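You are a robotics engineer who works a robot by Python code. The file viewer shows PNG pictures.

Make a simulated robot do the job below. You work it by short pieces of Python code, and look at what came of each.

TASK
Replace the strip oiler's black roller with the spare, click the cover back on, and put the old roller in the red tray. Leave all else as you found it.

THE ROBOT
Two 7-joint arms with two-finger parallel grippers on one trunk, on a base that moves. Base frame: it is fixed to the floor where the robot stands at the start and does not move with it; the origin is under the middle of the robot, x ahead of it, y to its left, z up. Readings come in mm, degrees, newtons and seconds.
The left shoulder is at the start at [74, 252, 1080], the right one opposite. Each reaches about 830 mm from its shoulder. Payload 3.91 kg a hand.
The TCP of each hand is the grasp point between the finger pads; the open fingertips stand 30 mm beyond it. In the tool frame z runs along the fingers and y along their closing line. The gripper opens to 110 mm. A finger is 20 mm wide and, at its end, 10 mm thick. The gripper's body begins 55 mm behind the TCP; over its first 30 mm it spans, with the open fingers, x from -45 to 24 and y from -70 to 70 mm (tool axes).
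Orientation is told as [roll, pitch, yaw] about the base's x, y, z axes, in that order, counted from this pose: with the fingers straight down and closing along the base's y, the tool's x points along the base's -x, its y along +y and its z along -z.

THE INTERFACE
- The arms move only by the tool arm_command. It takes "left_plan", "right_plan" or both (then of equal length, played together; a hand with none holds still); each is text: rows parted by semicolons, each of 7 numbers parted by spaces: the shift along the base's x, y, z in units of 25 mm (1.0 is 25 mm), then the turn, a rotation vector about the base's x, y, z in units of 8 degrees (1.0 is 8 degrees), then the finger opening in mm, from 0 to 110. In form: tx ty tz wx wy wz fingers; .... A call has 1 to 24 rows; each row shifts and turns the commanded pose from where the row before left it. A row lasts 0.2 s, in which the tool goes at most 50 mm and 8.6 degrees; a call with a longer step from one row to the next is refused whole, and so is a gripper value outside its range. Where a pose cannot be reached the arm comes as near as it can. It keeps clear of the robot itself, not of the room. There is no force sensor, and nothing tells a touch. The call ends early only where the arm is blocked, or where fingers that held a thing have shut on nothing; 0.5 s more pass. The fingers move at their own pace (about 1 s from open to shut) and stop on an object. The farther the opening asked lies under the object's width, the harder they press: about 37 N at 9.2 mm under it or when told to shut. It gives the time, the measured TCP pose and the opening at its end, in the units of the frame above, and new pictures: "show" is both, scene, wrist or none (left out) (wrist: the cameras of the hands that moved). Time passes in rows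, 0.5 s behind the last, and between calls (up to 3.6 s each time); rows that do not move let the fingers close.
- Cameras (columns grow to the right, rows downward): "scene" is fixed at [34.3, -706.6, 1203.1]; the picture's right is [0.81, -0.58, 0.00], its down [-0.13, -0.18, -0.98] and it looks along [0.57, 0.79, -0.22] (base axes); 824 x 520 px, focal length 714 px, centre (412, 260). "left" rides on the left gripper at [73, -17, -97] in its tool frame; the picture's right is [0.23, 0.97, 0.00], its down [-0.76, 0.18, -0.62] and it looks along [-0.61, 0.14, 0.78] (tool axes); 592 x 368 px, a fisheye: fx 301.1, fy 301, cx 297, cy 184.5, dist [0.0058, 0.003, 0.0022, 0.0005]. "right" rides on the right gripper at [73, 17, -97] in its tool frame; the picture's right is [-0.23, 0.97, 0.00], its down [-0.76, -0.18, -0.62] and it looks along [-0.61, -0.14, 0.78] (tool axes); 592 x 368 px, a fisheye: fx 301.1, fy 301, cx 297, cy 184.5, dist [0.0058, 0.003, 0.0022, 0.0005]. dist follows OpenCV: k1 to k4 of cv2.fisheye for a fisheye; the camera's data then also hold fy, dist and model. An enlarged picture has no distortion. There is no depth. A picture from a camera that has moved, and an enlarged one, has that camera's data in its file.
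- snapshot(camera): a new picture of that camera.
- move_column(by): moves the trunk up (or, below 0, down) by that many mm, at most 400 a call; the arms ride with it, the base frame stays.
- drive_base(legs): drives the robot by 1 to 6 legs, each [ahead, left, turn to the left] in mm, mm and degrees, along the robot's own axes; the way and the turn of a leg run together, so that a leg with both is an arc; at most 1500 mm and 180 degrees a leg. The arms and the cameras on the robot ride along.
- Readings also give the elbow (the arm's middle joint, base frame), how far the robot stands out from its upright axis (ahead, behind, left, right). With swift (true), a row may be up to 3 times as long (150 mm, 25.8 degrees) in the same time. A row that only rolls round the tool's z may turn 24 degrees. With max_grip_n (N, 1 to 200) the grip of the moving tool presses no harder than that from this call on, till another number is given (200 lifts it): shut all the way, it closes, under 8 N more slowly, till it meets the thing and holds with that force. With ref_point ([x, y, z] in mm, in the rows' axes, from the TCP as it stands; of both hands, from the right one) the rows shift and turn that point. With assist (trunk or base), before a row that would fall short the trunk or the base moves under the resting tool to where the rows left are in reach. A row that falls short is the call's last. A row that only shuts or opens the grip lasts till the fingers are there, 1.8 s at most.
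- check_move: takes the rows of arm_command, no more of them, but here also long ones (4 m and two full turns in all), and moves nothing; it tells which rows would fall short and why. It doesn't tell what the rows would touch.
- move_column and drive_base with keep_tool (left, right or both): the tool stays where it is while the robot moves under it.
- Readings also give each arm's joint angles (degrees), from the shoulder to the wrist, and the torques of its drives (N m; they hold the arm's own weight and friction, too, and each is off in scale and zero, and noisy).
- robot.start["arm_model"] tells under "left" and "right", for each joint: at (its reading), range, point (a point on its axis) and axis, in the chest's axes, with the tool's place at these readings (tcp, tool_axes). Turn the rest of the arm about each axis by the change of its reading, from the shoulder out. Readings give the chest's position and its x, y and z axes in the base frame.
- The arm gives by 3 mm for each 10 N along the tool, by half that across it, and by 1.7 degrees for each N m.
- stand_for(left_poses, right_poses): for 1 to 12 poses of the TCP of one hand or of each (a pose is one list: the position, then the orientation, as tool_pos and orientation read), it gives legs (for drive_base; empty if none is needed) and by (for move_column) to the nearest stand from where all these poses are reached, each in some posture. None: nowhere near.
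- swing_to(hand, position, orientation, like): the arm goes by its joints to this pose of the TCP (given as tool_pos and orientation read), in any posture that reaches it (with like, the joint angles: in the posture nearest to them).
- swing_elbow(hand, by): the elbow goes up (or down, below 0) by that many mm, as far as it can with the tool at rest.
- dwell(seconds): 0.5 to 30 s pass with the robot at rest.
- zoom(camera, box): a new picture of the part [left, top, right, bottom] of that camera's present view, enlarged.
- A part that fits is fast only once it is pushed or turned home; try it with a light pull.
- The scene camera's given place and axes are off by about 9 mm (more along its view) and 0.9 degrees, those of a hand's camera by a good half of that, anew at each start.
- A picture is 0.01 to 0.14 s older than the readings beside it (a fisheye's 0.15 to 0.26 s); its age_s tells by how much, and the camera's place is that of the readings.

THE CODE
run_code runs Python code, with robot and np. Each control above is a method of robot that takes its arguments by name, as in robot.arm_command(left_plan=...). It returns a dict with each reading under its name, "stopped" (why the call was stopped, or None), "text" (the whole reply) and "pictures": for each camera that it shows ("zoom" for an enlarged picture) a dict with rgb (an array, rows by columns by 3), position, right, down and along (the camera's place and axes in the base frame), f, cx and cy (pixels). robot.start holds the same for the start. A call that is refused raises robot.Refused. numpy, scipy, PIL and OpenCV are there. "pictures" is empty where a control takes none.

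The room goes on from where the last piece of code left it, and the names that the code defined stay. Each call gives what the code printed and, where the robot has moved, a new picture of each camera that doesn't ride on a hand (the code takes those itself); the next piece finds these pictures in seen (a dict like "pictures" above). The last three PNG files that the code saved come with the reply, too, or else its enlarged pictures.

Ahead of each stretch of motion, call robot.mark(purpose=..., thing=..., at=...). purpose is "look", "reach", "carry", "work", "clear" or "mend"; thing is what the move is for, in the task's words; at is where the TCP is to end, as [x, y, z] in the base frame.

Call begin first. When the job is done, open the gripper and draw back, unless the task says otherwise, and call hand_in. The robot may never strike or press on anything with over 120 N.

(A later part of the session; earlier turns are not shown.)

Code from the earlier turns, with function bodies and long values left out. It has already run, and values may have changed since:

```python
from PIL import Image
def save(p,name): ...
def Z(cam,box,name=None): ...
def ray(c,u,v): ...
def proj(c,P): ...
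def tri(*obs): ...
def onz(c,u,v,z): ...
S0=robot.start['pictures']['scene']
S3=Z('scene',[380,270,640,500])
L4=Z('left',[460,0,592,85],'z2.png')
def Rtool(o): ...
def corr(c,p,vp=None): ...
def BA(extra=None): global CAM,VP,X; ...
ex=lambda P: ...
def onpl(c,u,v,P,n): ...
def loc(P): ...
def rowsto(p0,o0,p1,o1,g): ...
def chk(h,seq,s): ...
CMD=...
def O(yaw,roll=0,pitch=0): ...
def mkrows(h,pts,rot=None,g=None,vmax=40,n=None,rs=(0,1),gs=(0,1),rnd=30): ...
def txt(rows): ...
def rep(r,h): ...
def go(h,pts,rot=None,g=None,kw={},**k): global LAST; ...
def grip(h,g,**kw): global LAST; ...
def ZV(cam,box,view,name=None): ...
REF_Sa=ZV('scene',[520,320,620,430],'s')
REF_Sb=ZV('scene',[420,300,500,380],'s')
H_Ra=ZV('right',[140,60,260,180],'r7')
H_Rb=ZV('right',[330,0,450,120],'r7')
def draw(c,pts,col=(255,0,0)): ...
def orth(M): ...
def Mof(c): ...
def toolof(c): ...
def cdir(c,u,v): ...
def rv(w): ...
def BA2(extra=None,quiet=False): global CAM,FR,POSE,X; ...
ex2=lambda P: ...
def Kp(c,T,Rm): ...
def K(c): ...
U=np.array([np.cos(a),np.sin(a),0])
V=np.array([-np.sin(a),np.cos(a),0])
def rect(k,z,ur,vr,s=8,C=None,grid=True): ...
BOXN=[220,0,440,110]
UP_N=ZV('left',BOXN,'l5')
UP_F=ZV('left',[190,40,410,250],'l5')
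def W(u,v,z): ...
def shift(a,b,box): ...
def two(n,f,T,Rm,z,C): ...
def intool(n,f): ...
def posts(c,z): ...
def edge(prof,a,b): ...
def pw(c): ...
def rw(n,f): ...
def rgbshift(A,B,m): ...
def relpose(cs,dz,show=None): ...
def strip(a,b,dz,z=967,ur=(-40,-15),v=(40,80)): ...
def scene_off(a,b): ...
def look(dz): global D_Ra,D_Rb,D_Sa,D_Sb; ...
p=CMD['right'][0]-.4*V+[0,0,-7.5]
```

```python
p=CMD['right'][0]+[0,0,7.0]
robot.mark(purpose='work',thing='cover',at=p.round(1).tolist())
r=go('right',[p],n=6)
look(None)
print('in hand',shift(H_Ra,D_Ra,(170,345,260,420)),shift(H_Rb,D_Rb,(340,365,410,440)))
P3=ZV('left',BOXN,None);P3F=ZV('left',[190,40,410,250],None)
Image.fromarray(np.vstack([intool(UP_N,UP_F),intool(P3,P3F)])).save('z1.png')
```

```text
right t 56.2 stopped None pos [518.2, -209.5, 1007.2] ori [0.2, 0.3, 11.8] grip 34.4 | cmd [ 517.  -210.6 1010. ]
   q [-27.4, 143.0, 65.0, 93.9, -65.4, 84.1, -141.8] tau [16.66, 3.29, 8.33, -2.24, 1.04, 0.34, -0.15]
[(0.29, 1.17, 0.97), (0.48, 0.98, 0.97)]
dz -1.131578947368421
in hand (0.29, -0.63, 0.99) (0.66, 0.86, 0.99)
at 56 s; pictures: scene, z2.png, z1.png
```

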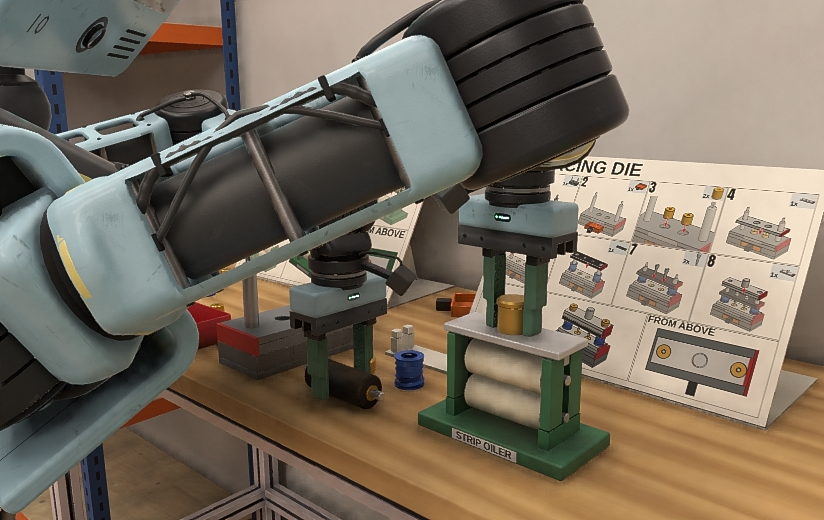

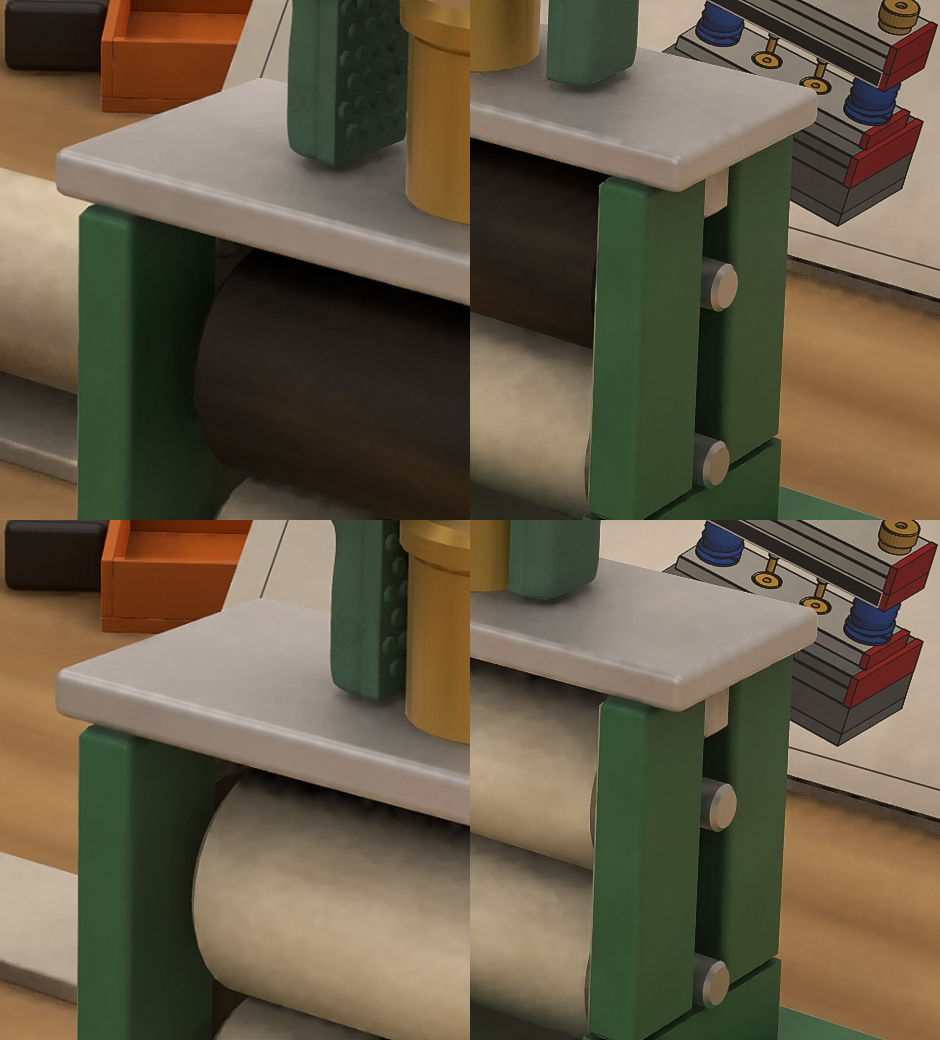

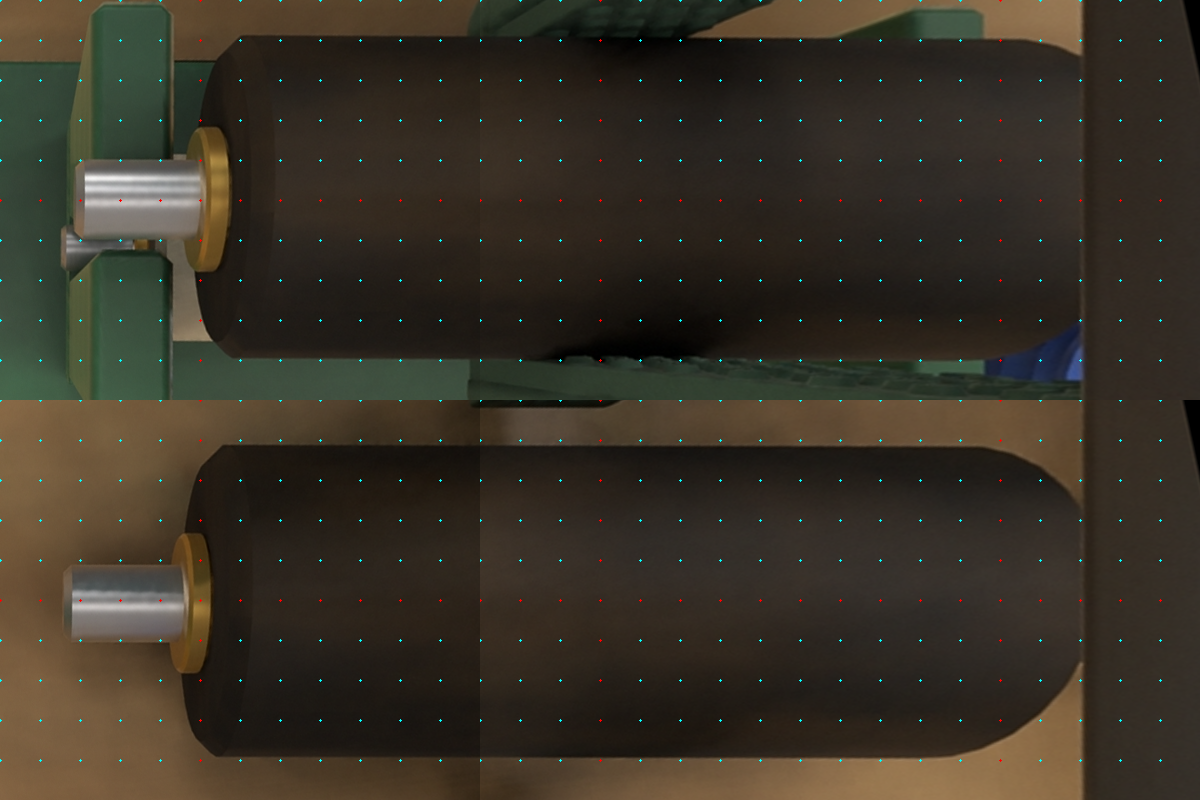

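```python
tc=[loc(onz(K(L4),u,v,900)) for u,v in((208,365),(432,371),(320,527),(135,525))];print(tc,np.mean(tc,0));tu,tv,_=np.mean(tc,0)
robot.mark(purpose='clear',thing='cover',at=[470,-300,1100])
dl=(np.array([0,0,-3.])-1.3*V)
r=robot.arm_command(left_plan=txt([[*(dl/50),0,0,0,50]]*2+[[0,0,0,0,0,0,50]]),right_plan=txt([[0,0,0,0,0,0,70]]*3));LAST=r
CMD['left'][0]=CMD['left'][0]+dl;CMD['left'][2]=50;CMD['right'][2]=70;rep(r,'right')
assert r['right_grip_width']>55
r=go('right',[CMD['right'][0]+[0,0,65],(470,-300,1100)],None,90,vmax=32,rnd=22)
E_Sa=ZV('scene',[520,320,620,430],'s');E_Sb=ZV('scene',[420,300,500,380],'s');print(scene_off(E_Sa,E_Sb))
robot.mark(purpose='reach',thing='old roller',at=CMD['left'][0].round(1).tolist())
r=grip('left',0)
assert 36<r['left_grip_width']<41
robot.mark(purpose='carry',thing='old roller',at=W(tu,tv,900).round(1).tolist())
r=go('left',[W(-52,228,1082),W(tu,tv,1082),W(tu,tv,965)],vmax=34,rnd=50)
T1=ZV('left',None,'l20','z1.png');T_N=ZV('left',[170,0,460,130],'l20');T_F=ZV('left',[150,40,450,260],'l20')
Image.fromarray(np.hstack([T_N['rgb'],T_F['rgb']])).save('z2.png');print(toolof(T1)[0])
```

```text
[array([-113.8,  479.9,  900. ]), array([-114.1,  639. ,  900. ]), array([-18.6, 642.1, 900. ]), array([-17.1, 478.6, 900. ])] [-65.9 559.9 900. ]
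right t 57.1 stopped None pos [516.3, -208.5, 1007.7] ori [0.2, 0.3, 11.8] grip 70.2 | cmd [ 517.  -210.6 1010. ]
   q [-27.3, 143.0, 65.0, 94.1, -65.3, 84.1, -141.6] tau [16.05, 3.16, 6.75, -3.22, 0.03, 0.07, -0.06]
right t 59.1 stopped None pos [467.2, -298.3, 1098.2] ori [0.0, 0.1, 12.0] grip 90.1 | cmd [ 470. -300. 1100.]
   q [-14.9, 129.7, 65.8, 97.8, -61.9, 97.7, -148.5] tau [13.49, 6.43, 6.55, -3.28, 0.1, 0.18, -0.09]
[(np.float64(0.23), np.float64(1.19), 0.94), (np.float64(0.54), np.float64(0.96), 0.95)]
left t 60.0 stopped None pos [425.6, -19.0, 896.6] ori [0.1, 0.1, 101.9] grip 38.5 | cmd [426.2 -21.9 895.5]
   q [136.7, 8.6, -106.3, 98.7, -76.3, 74.3, 7.9] tau [17.8, 0.15, 9.43, -2.08, -0.11, -0.22, -0.09]
left t 64.6 stopped None pos [336.0, 325.5, 967.4] ori [0.1, 0.1, 101.9] grip 38.5 | cmd [336.5 323.3 965.8]
   q [146.9, 76.1, -101.4, 134.7, -76.0, 95.3, -19.4] tau [10.64, -5.69, 8.87, -1.88, -0.4, -0.27, 0.07]
[335.1868525  325.54868994 966.81736171]
at 65 s; pictures: scene, z1.png, z2.png
```

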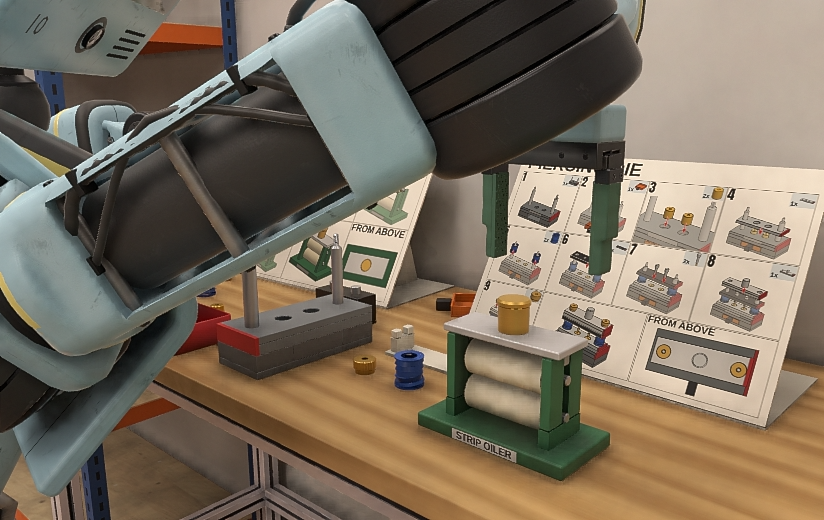

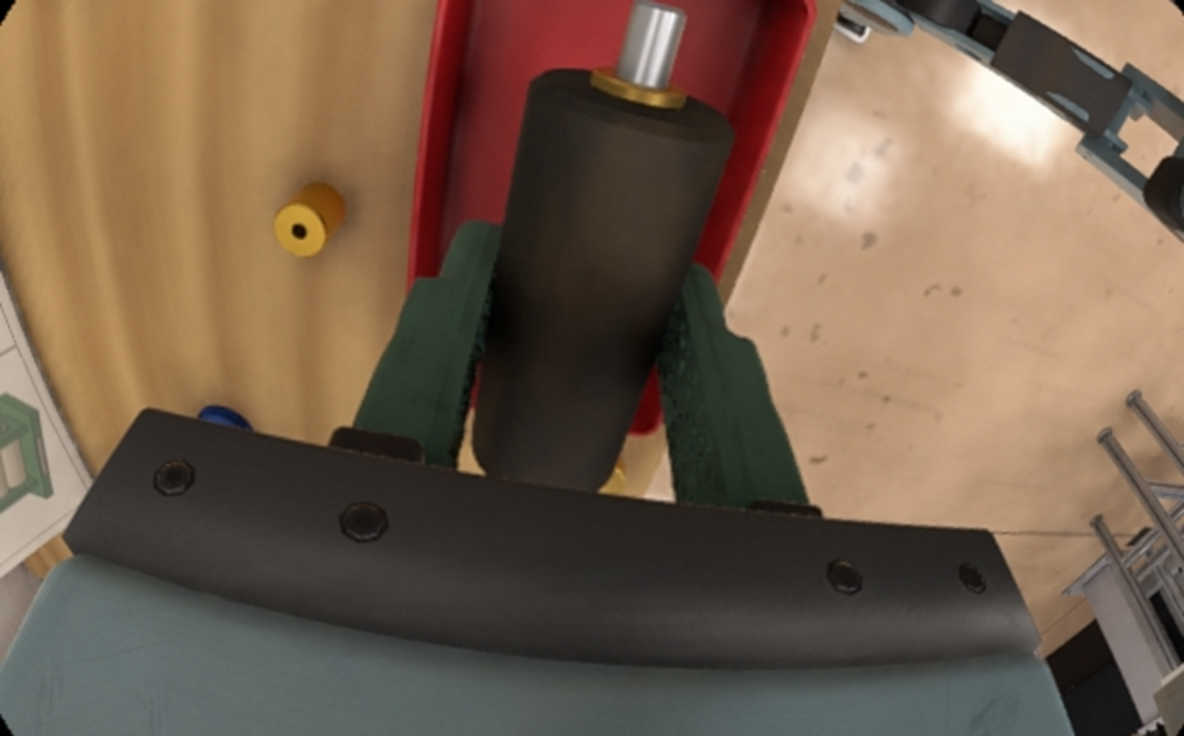

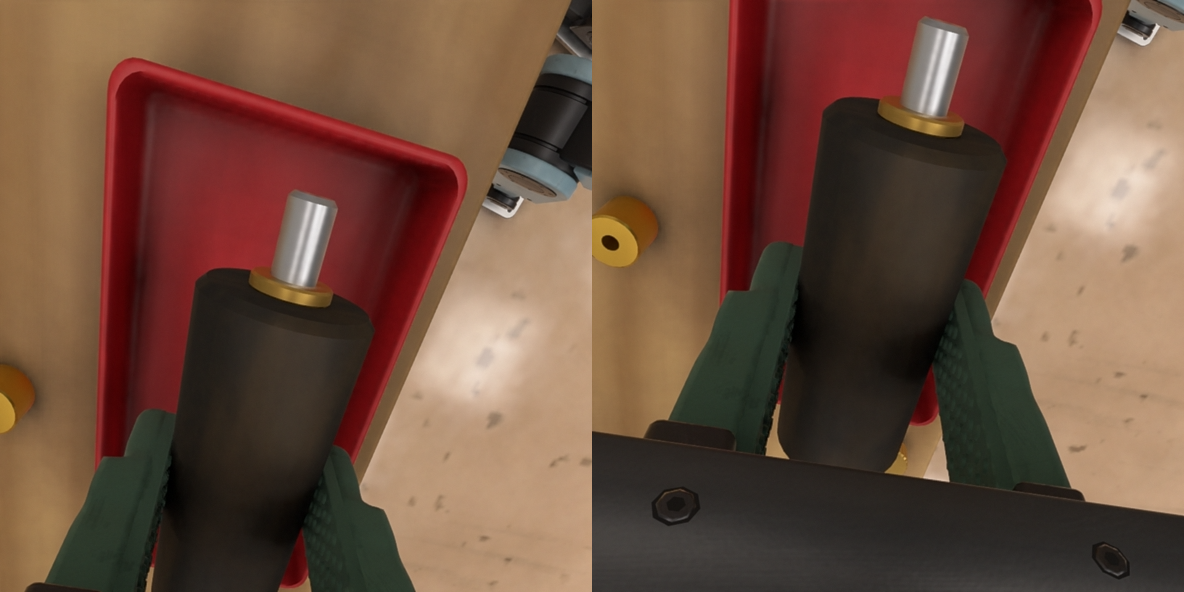

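```python
T,Rm=toolof(T1)
print(tri((K(T_N),465,162),(K(L4),208,365)),tri((K(T_N),118,62),(K(L4),135,525)))
Image.fromarray(np.hstack([rect(K(T_N),900,(-60,60),(-100,0),5,C=T),rect(K(T_F),900,(-60,60),(0,100),5,C=T)])).save('z1.png')
```

```text
(array([306.9, 237.5, 897.6]), [1.7, 1.7]) (array([400.1, 258.2, 895.3]), [0.7, 0.7])
at 65 s; pictures: z1.png
```

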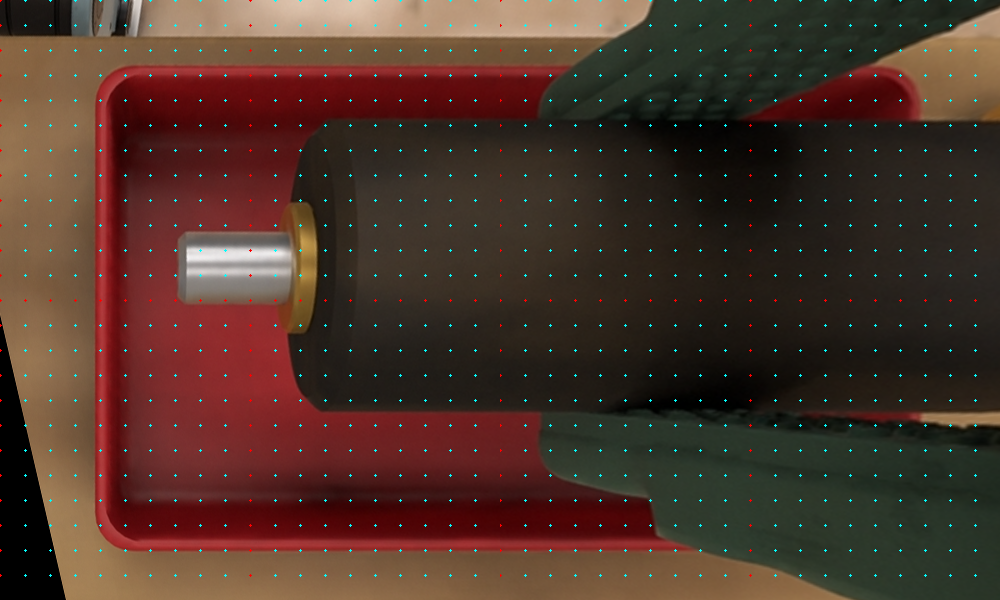

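```python
p=CMD['left'][0]+1.6*U+2.2*V;p[2]=897.3
robot.mark(purpose='carry',thing='old roller',at=p.round(1).tolist())
r=go('left',[p+[0,0,30],p],vmax=13)
T2=ZV('left',[170,0,460,130],None,'z1.png');print(toolof(T2)[0],shift(T_N,T2,(245,185,345,310)))
```

```text
left t 66.4 stopped None pos [337.8, 327.3, 899.9] ori [0.1, 0.1, 101.9] grip 38.5 | cmd [337.6 325.7 897.3]
   q [137.4, 77.4, -105.5, 136.2, -87.1, 87.7, -19.9] tau [8.89, -3.18, 7.51, -0.85, -0.45, -0.32, -0.18]
[337.54636853 327.94909605 899.16801016] (-0.48, 0.15, 0.96)
at 66 s; pictures: scene, z1.png
```

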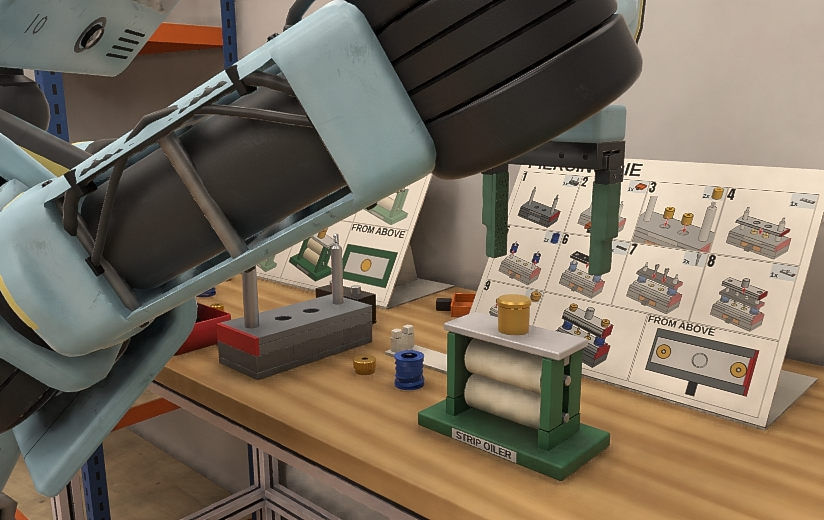

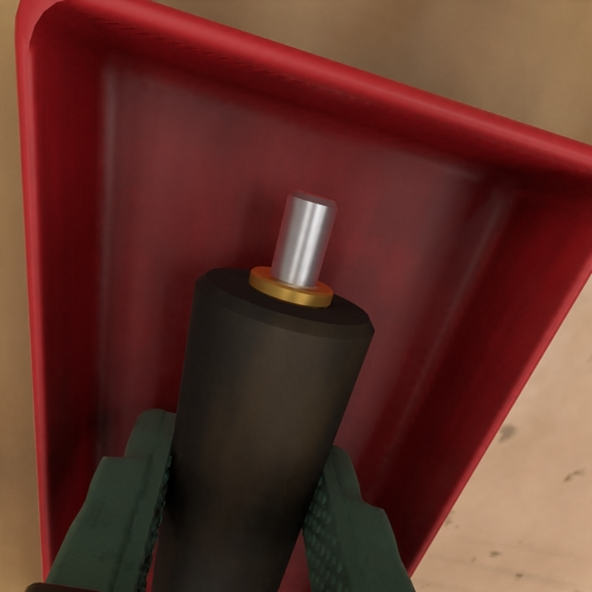

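```python
p=CMD['left'][0]+[0,0,145]
robot.mark(purpose='clear',thing='old roller',at=p.round(1).tolist())
r=robot.arm_command(left_plan='0 0 0 0 0 0 49;0 0 0 0 0 0 49');CMD['left'][2]=49;LAST=r;rep(r,'left')
assert r['left_grip_width']>44
r=go('left',[p],None,90,vmax=28,gs=(.55,.9))
F1=ZV('left',[150,0,450,200],None);F2=ZV('right',[200,0,560,220],None)
Image.fromarray(np.hstack([F1['rgb'],F2['rgb']])).save('z1.png')
E_Sa=ZV('scene',[520,320,620,430],'s');E_Sb=ZV('scene',[420,300,500,380],'s');print('now',scene_off(E_Sa,E_Sb),'start',scene_off(REF_Sa,REF_Sb))
print('upper axle vs start (px, 4.9 per mm)',shift(REF_Sa,E_Sa,(385,258,422,316)))
FS=ZV('scene',[380,270,640,500],'s');Image.fromarray(np.vstack([S3['rgb'],FS['rgb']])).save('z2.png')
FS2=ZV('scene',None,'s');Image.fromarray(np.vstack([x['rgb'][220:420,170:500] for x in(S0,FS2)])).resize((990,1200),Image.LANCZOS).save('z3.png')
```

```text
left t 67.2 stopped None pos [338.3, 326.9, 898.4] ori [0.2, 0.1, 101.9] grip 48.5 | cmd [337.6 325.7 897.3]
   q [137.2, 77.4, -105.6, 136.2, -87.4, 87.6, -19.9] tau [10.91, -3.2, 8.27, -0.64, -0.27, -0.17, 0.04]
left t 69.2 stopped None pos [337.2, 327.5, 1045.6] ori [0.0, 0.2, 101.8] grip 89.6 | cmd [ 337.6  325.7 1042.3]
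   q [154.9, 73.1, -95.7, 128.7, -65.3, 104.0, -19.9] tau [9.55, -5.81, 8.32, -3.02, -0.24, -0.22, 0.02]
now [(np.float64(0.23), np.float64(1.2), 0.94), (np.float64(0.46), np.float64(0.97), 0.96)] start [(np.float64(0.11), np.float64(1.15), 0.97), (np.float64(0.55), np.float64(0.95), 0.97)]
upper axle vs start (px, 4.9 per mm) (-1.1, 0.05, 0.99)
at 69 s; pictures: scene, z1.png, z2.png, z3.png
```

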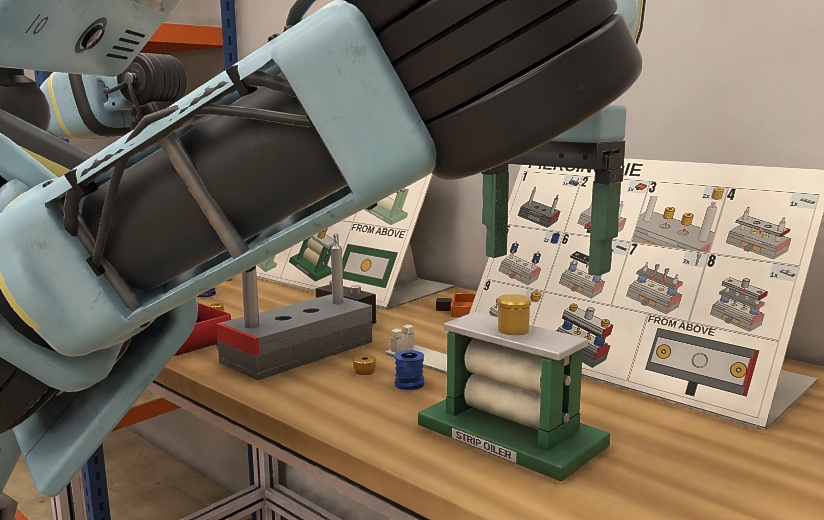

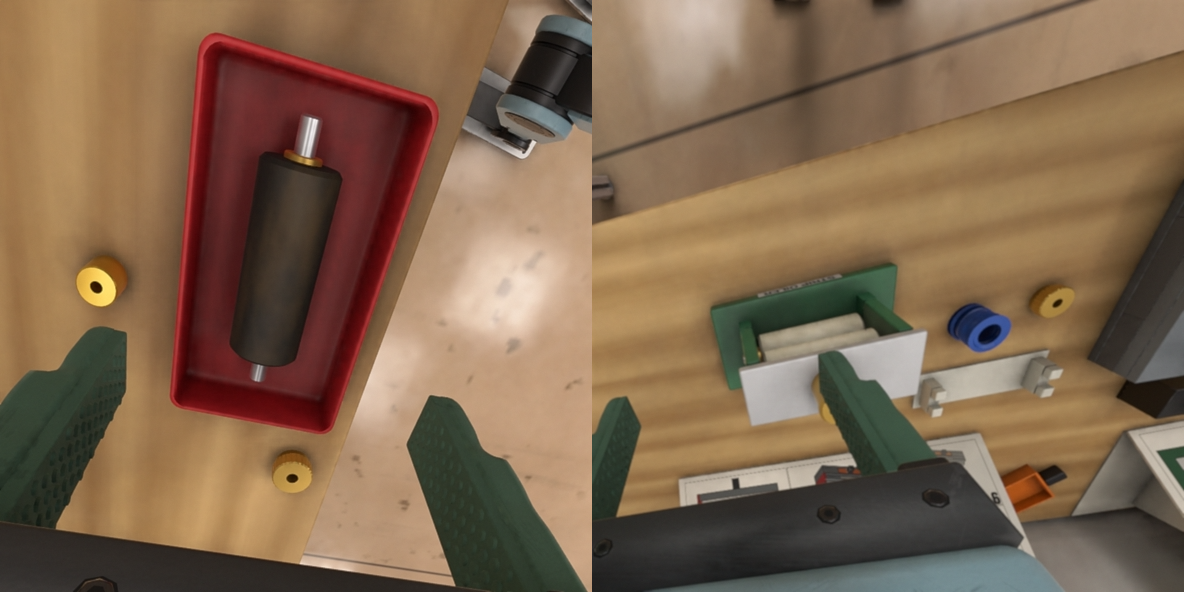

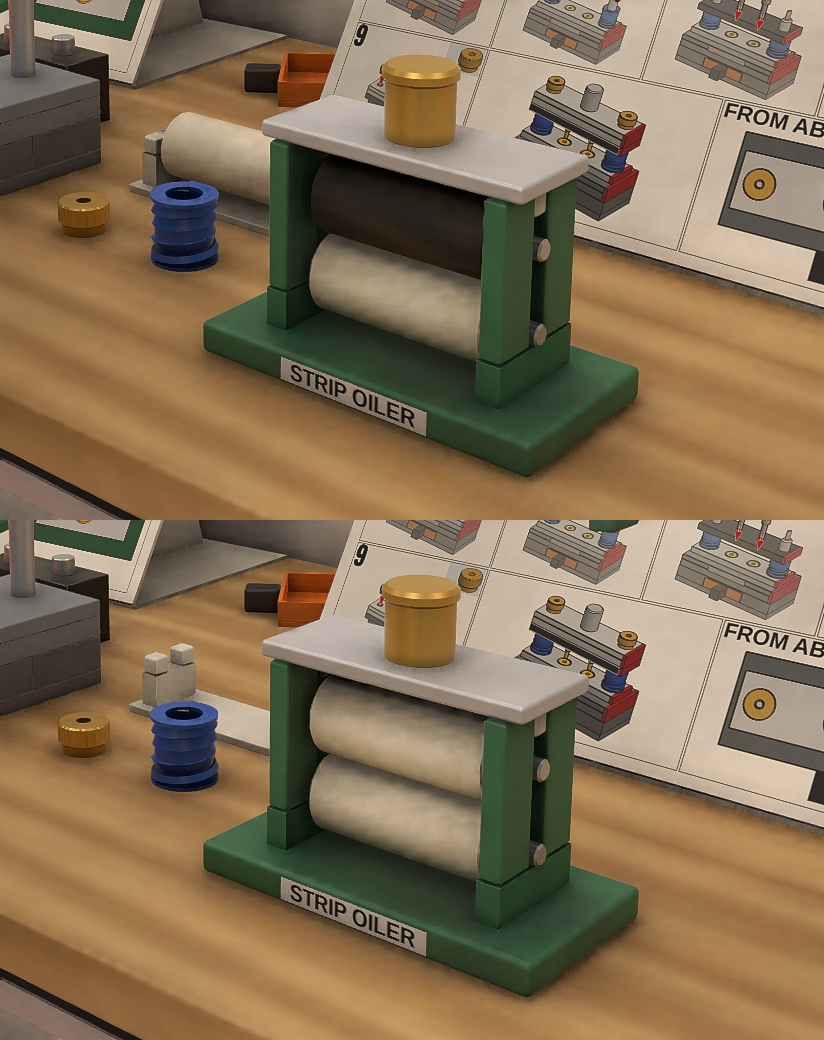

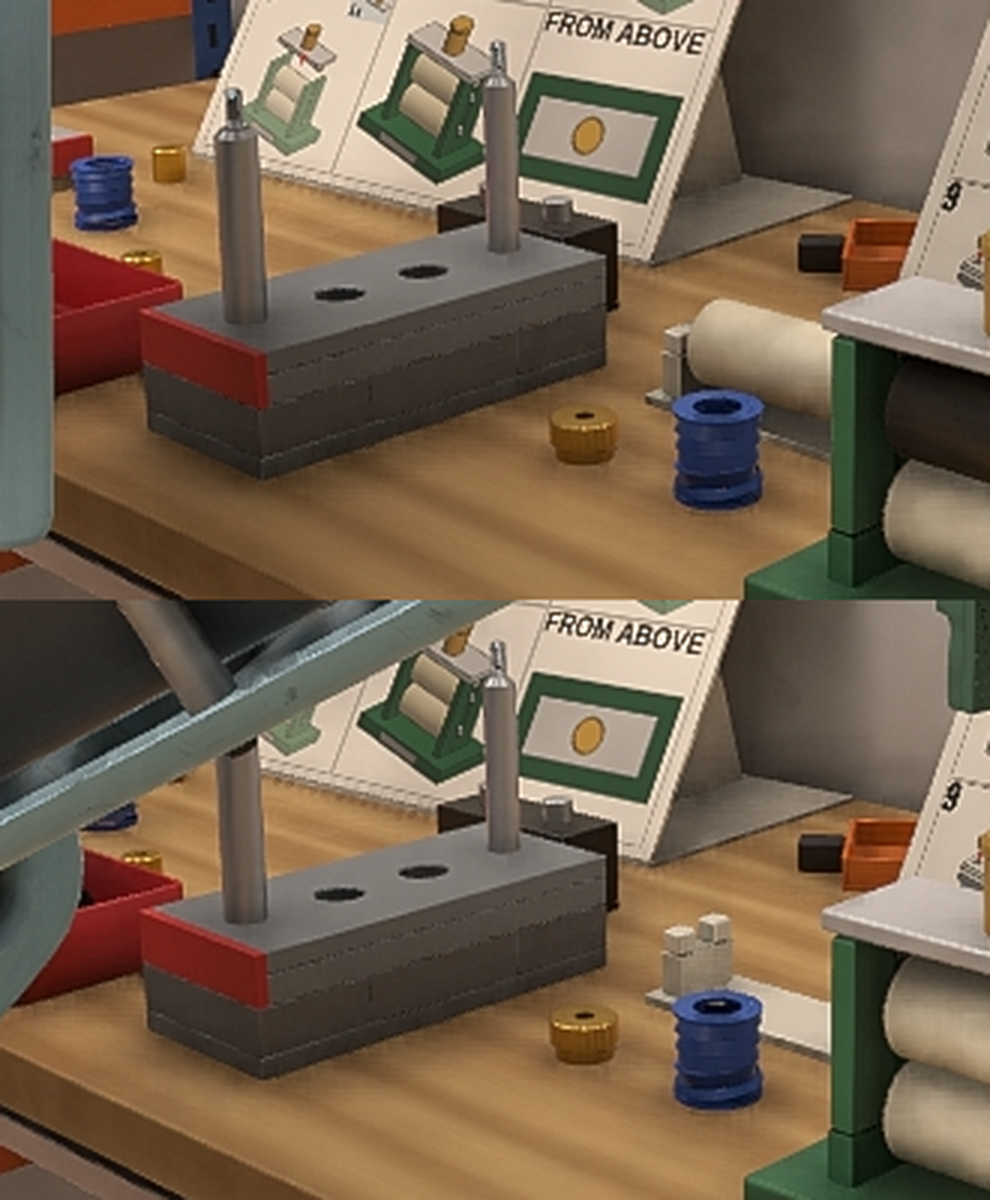

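Request:
hand_in()

```text
Handed in.
```

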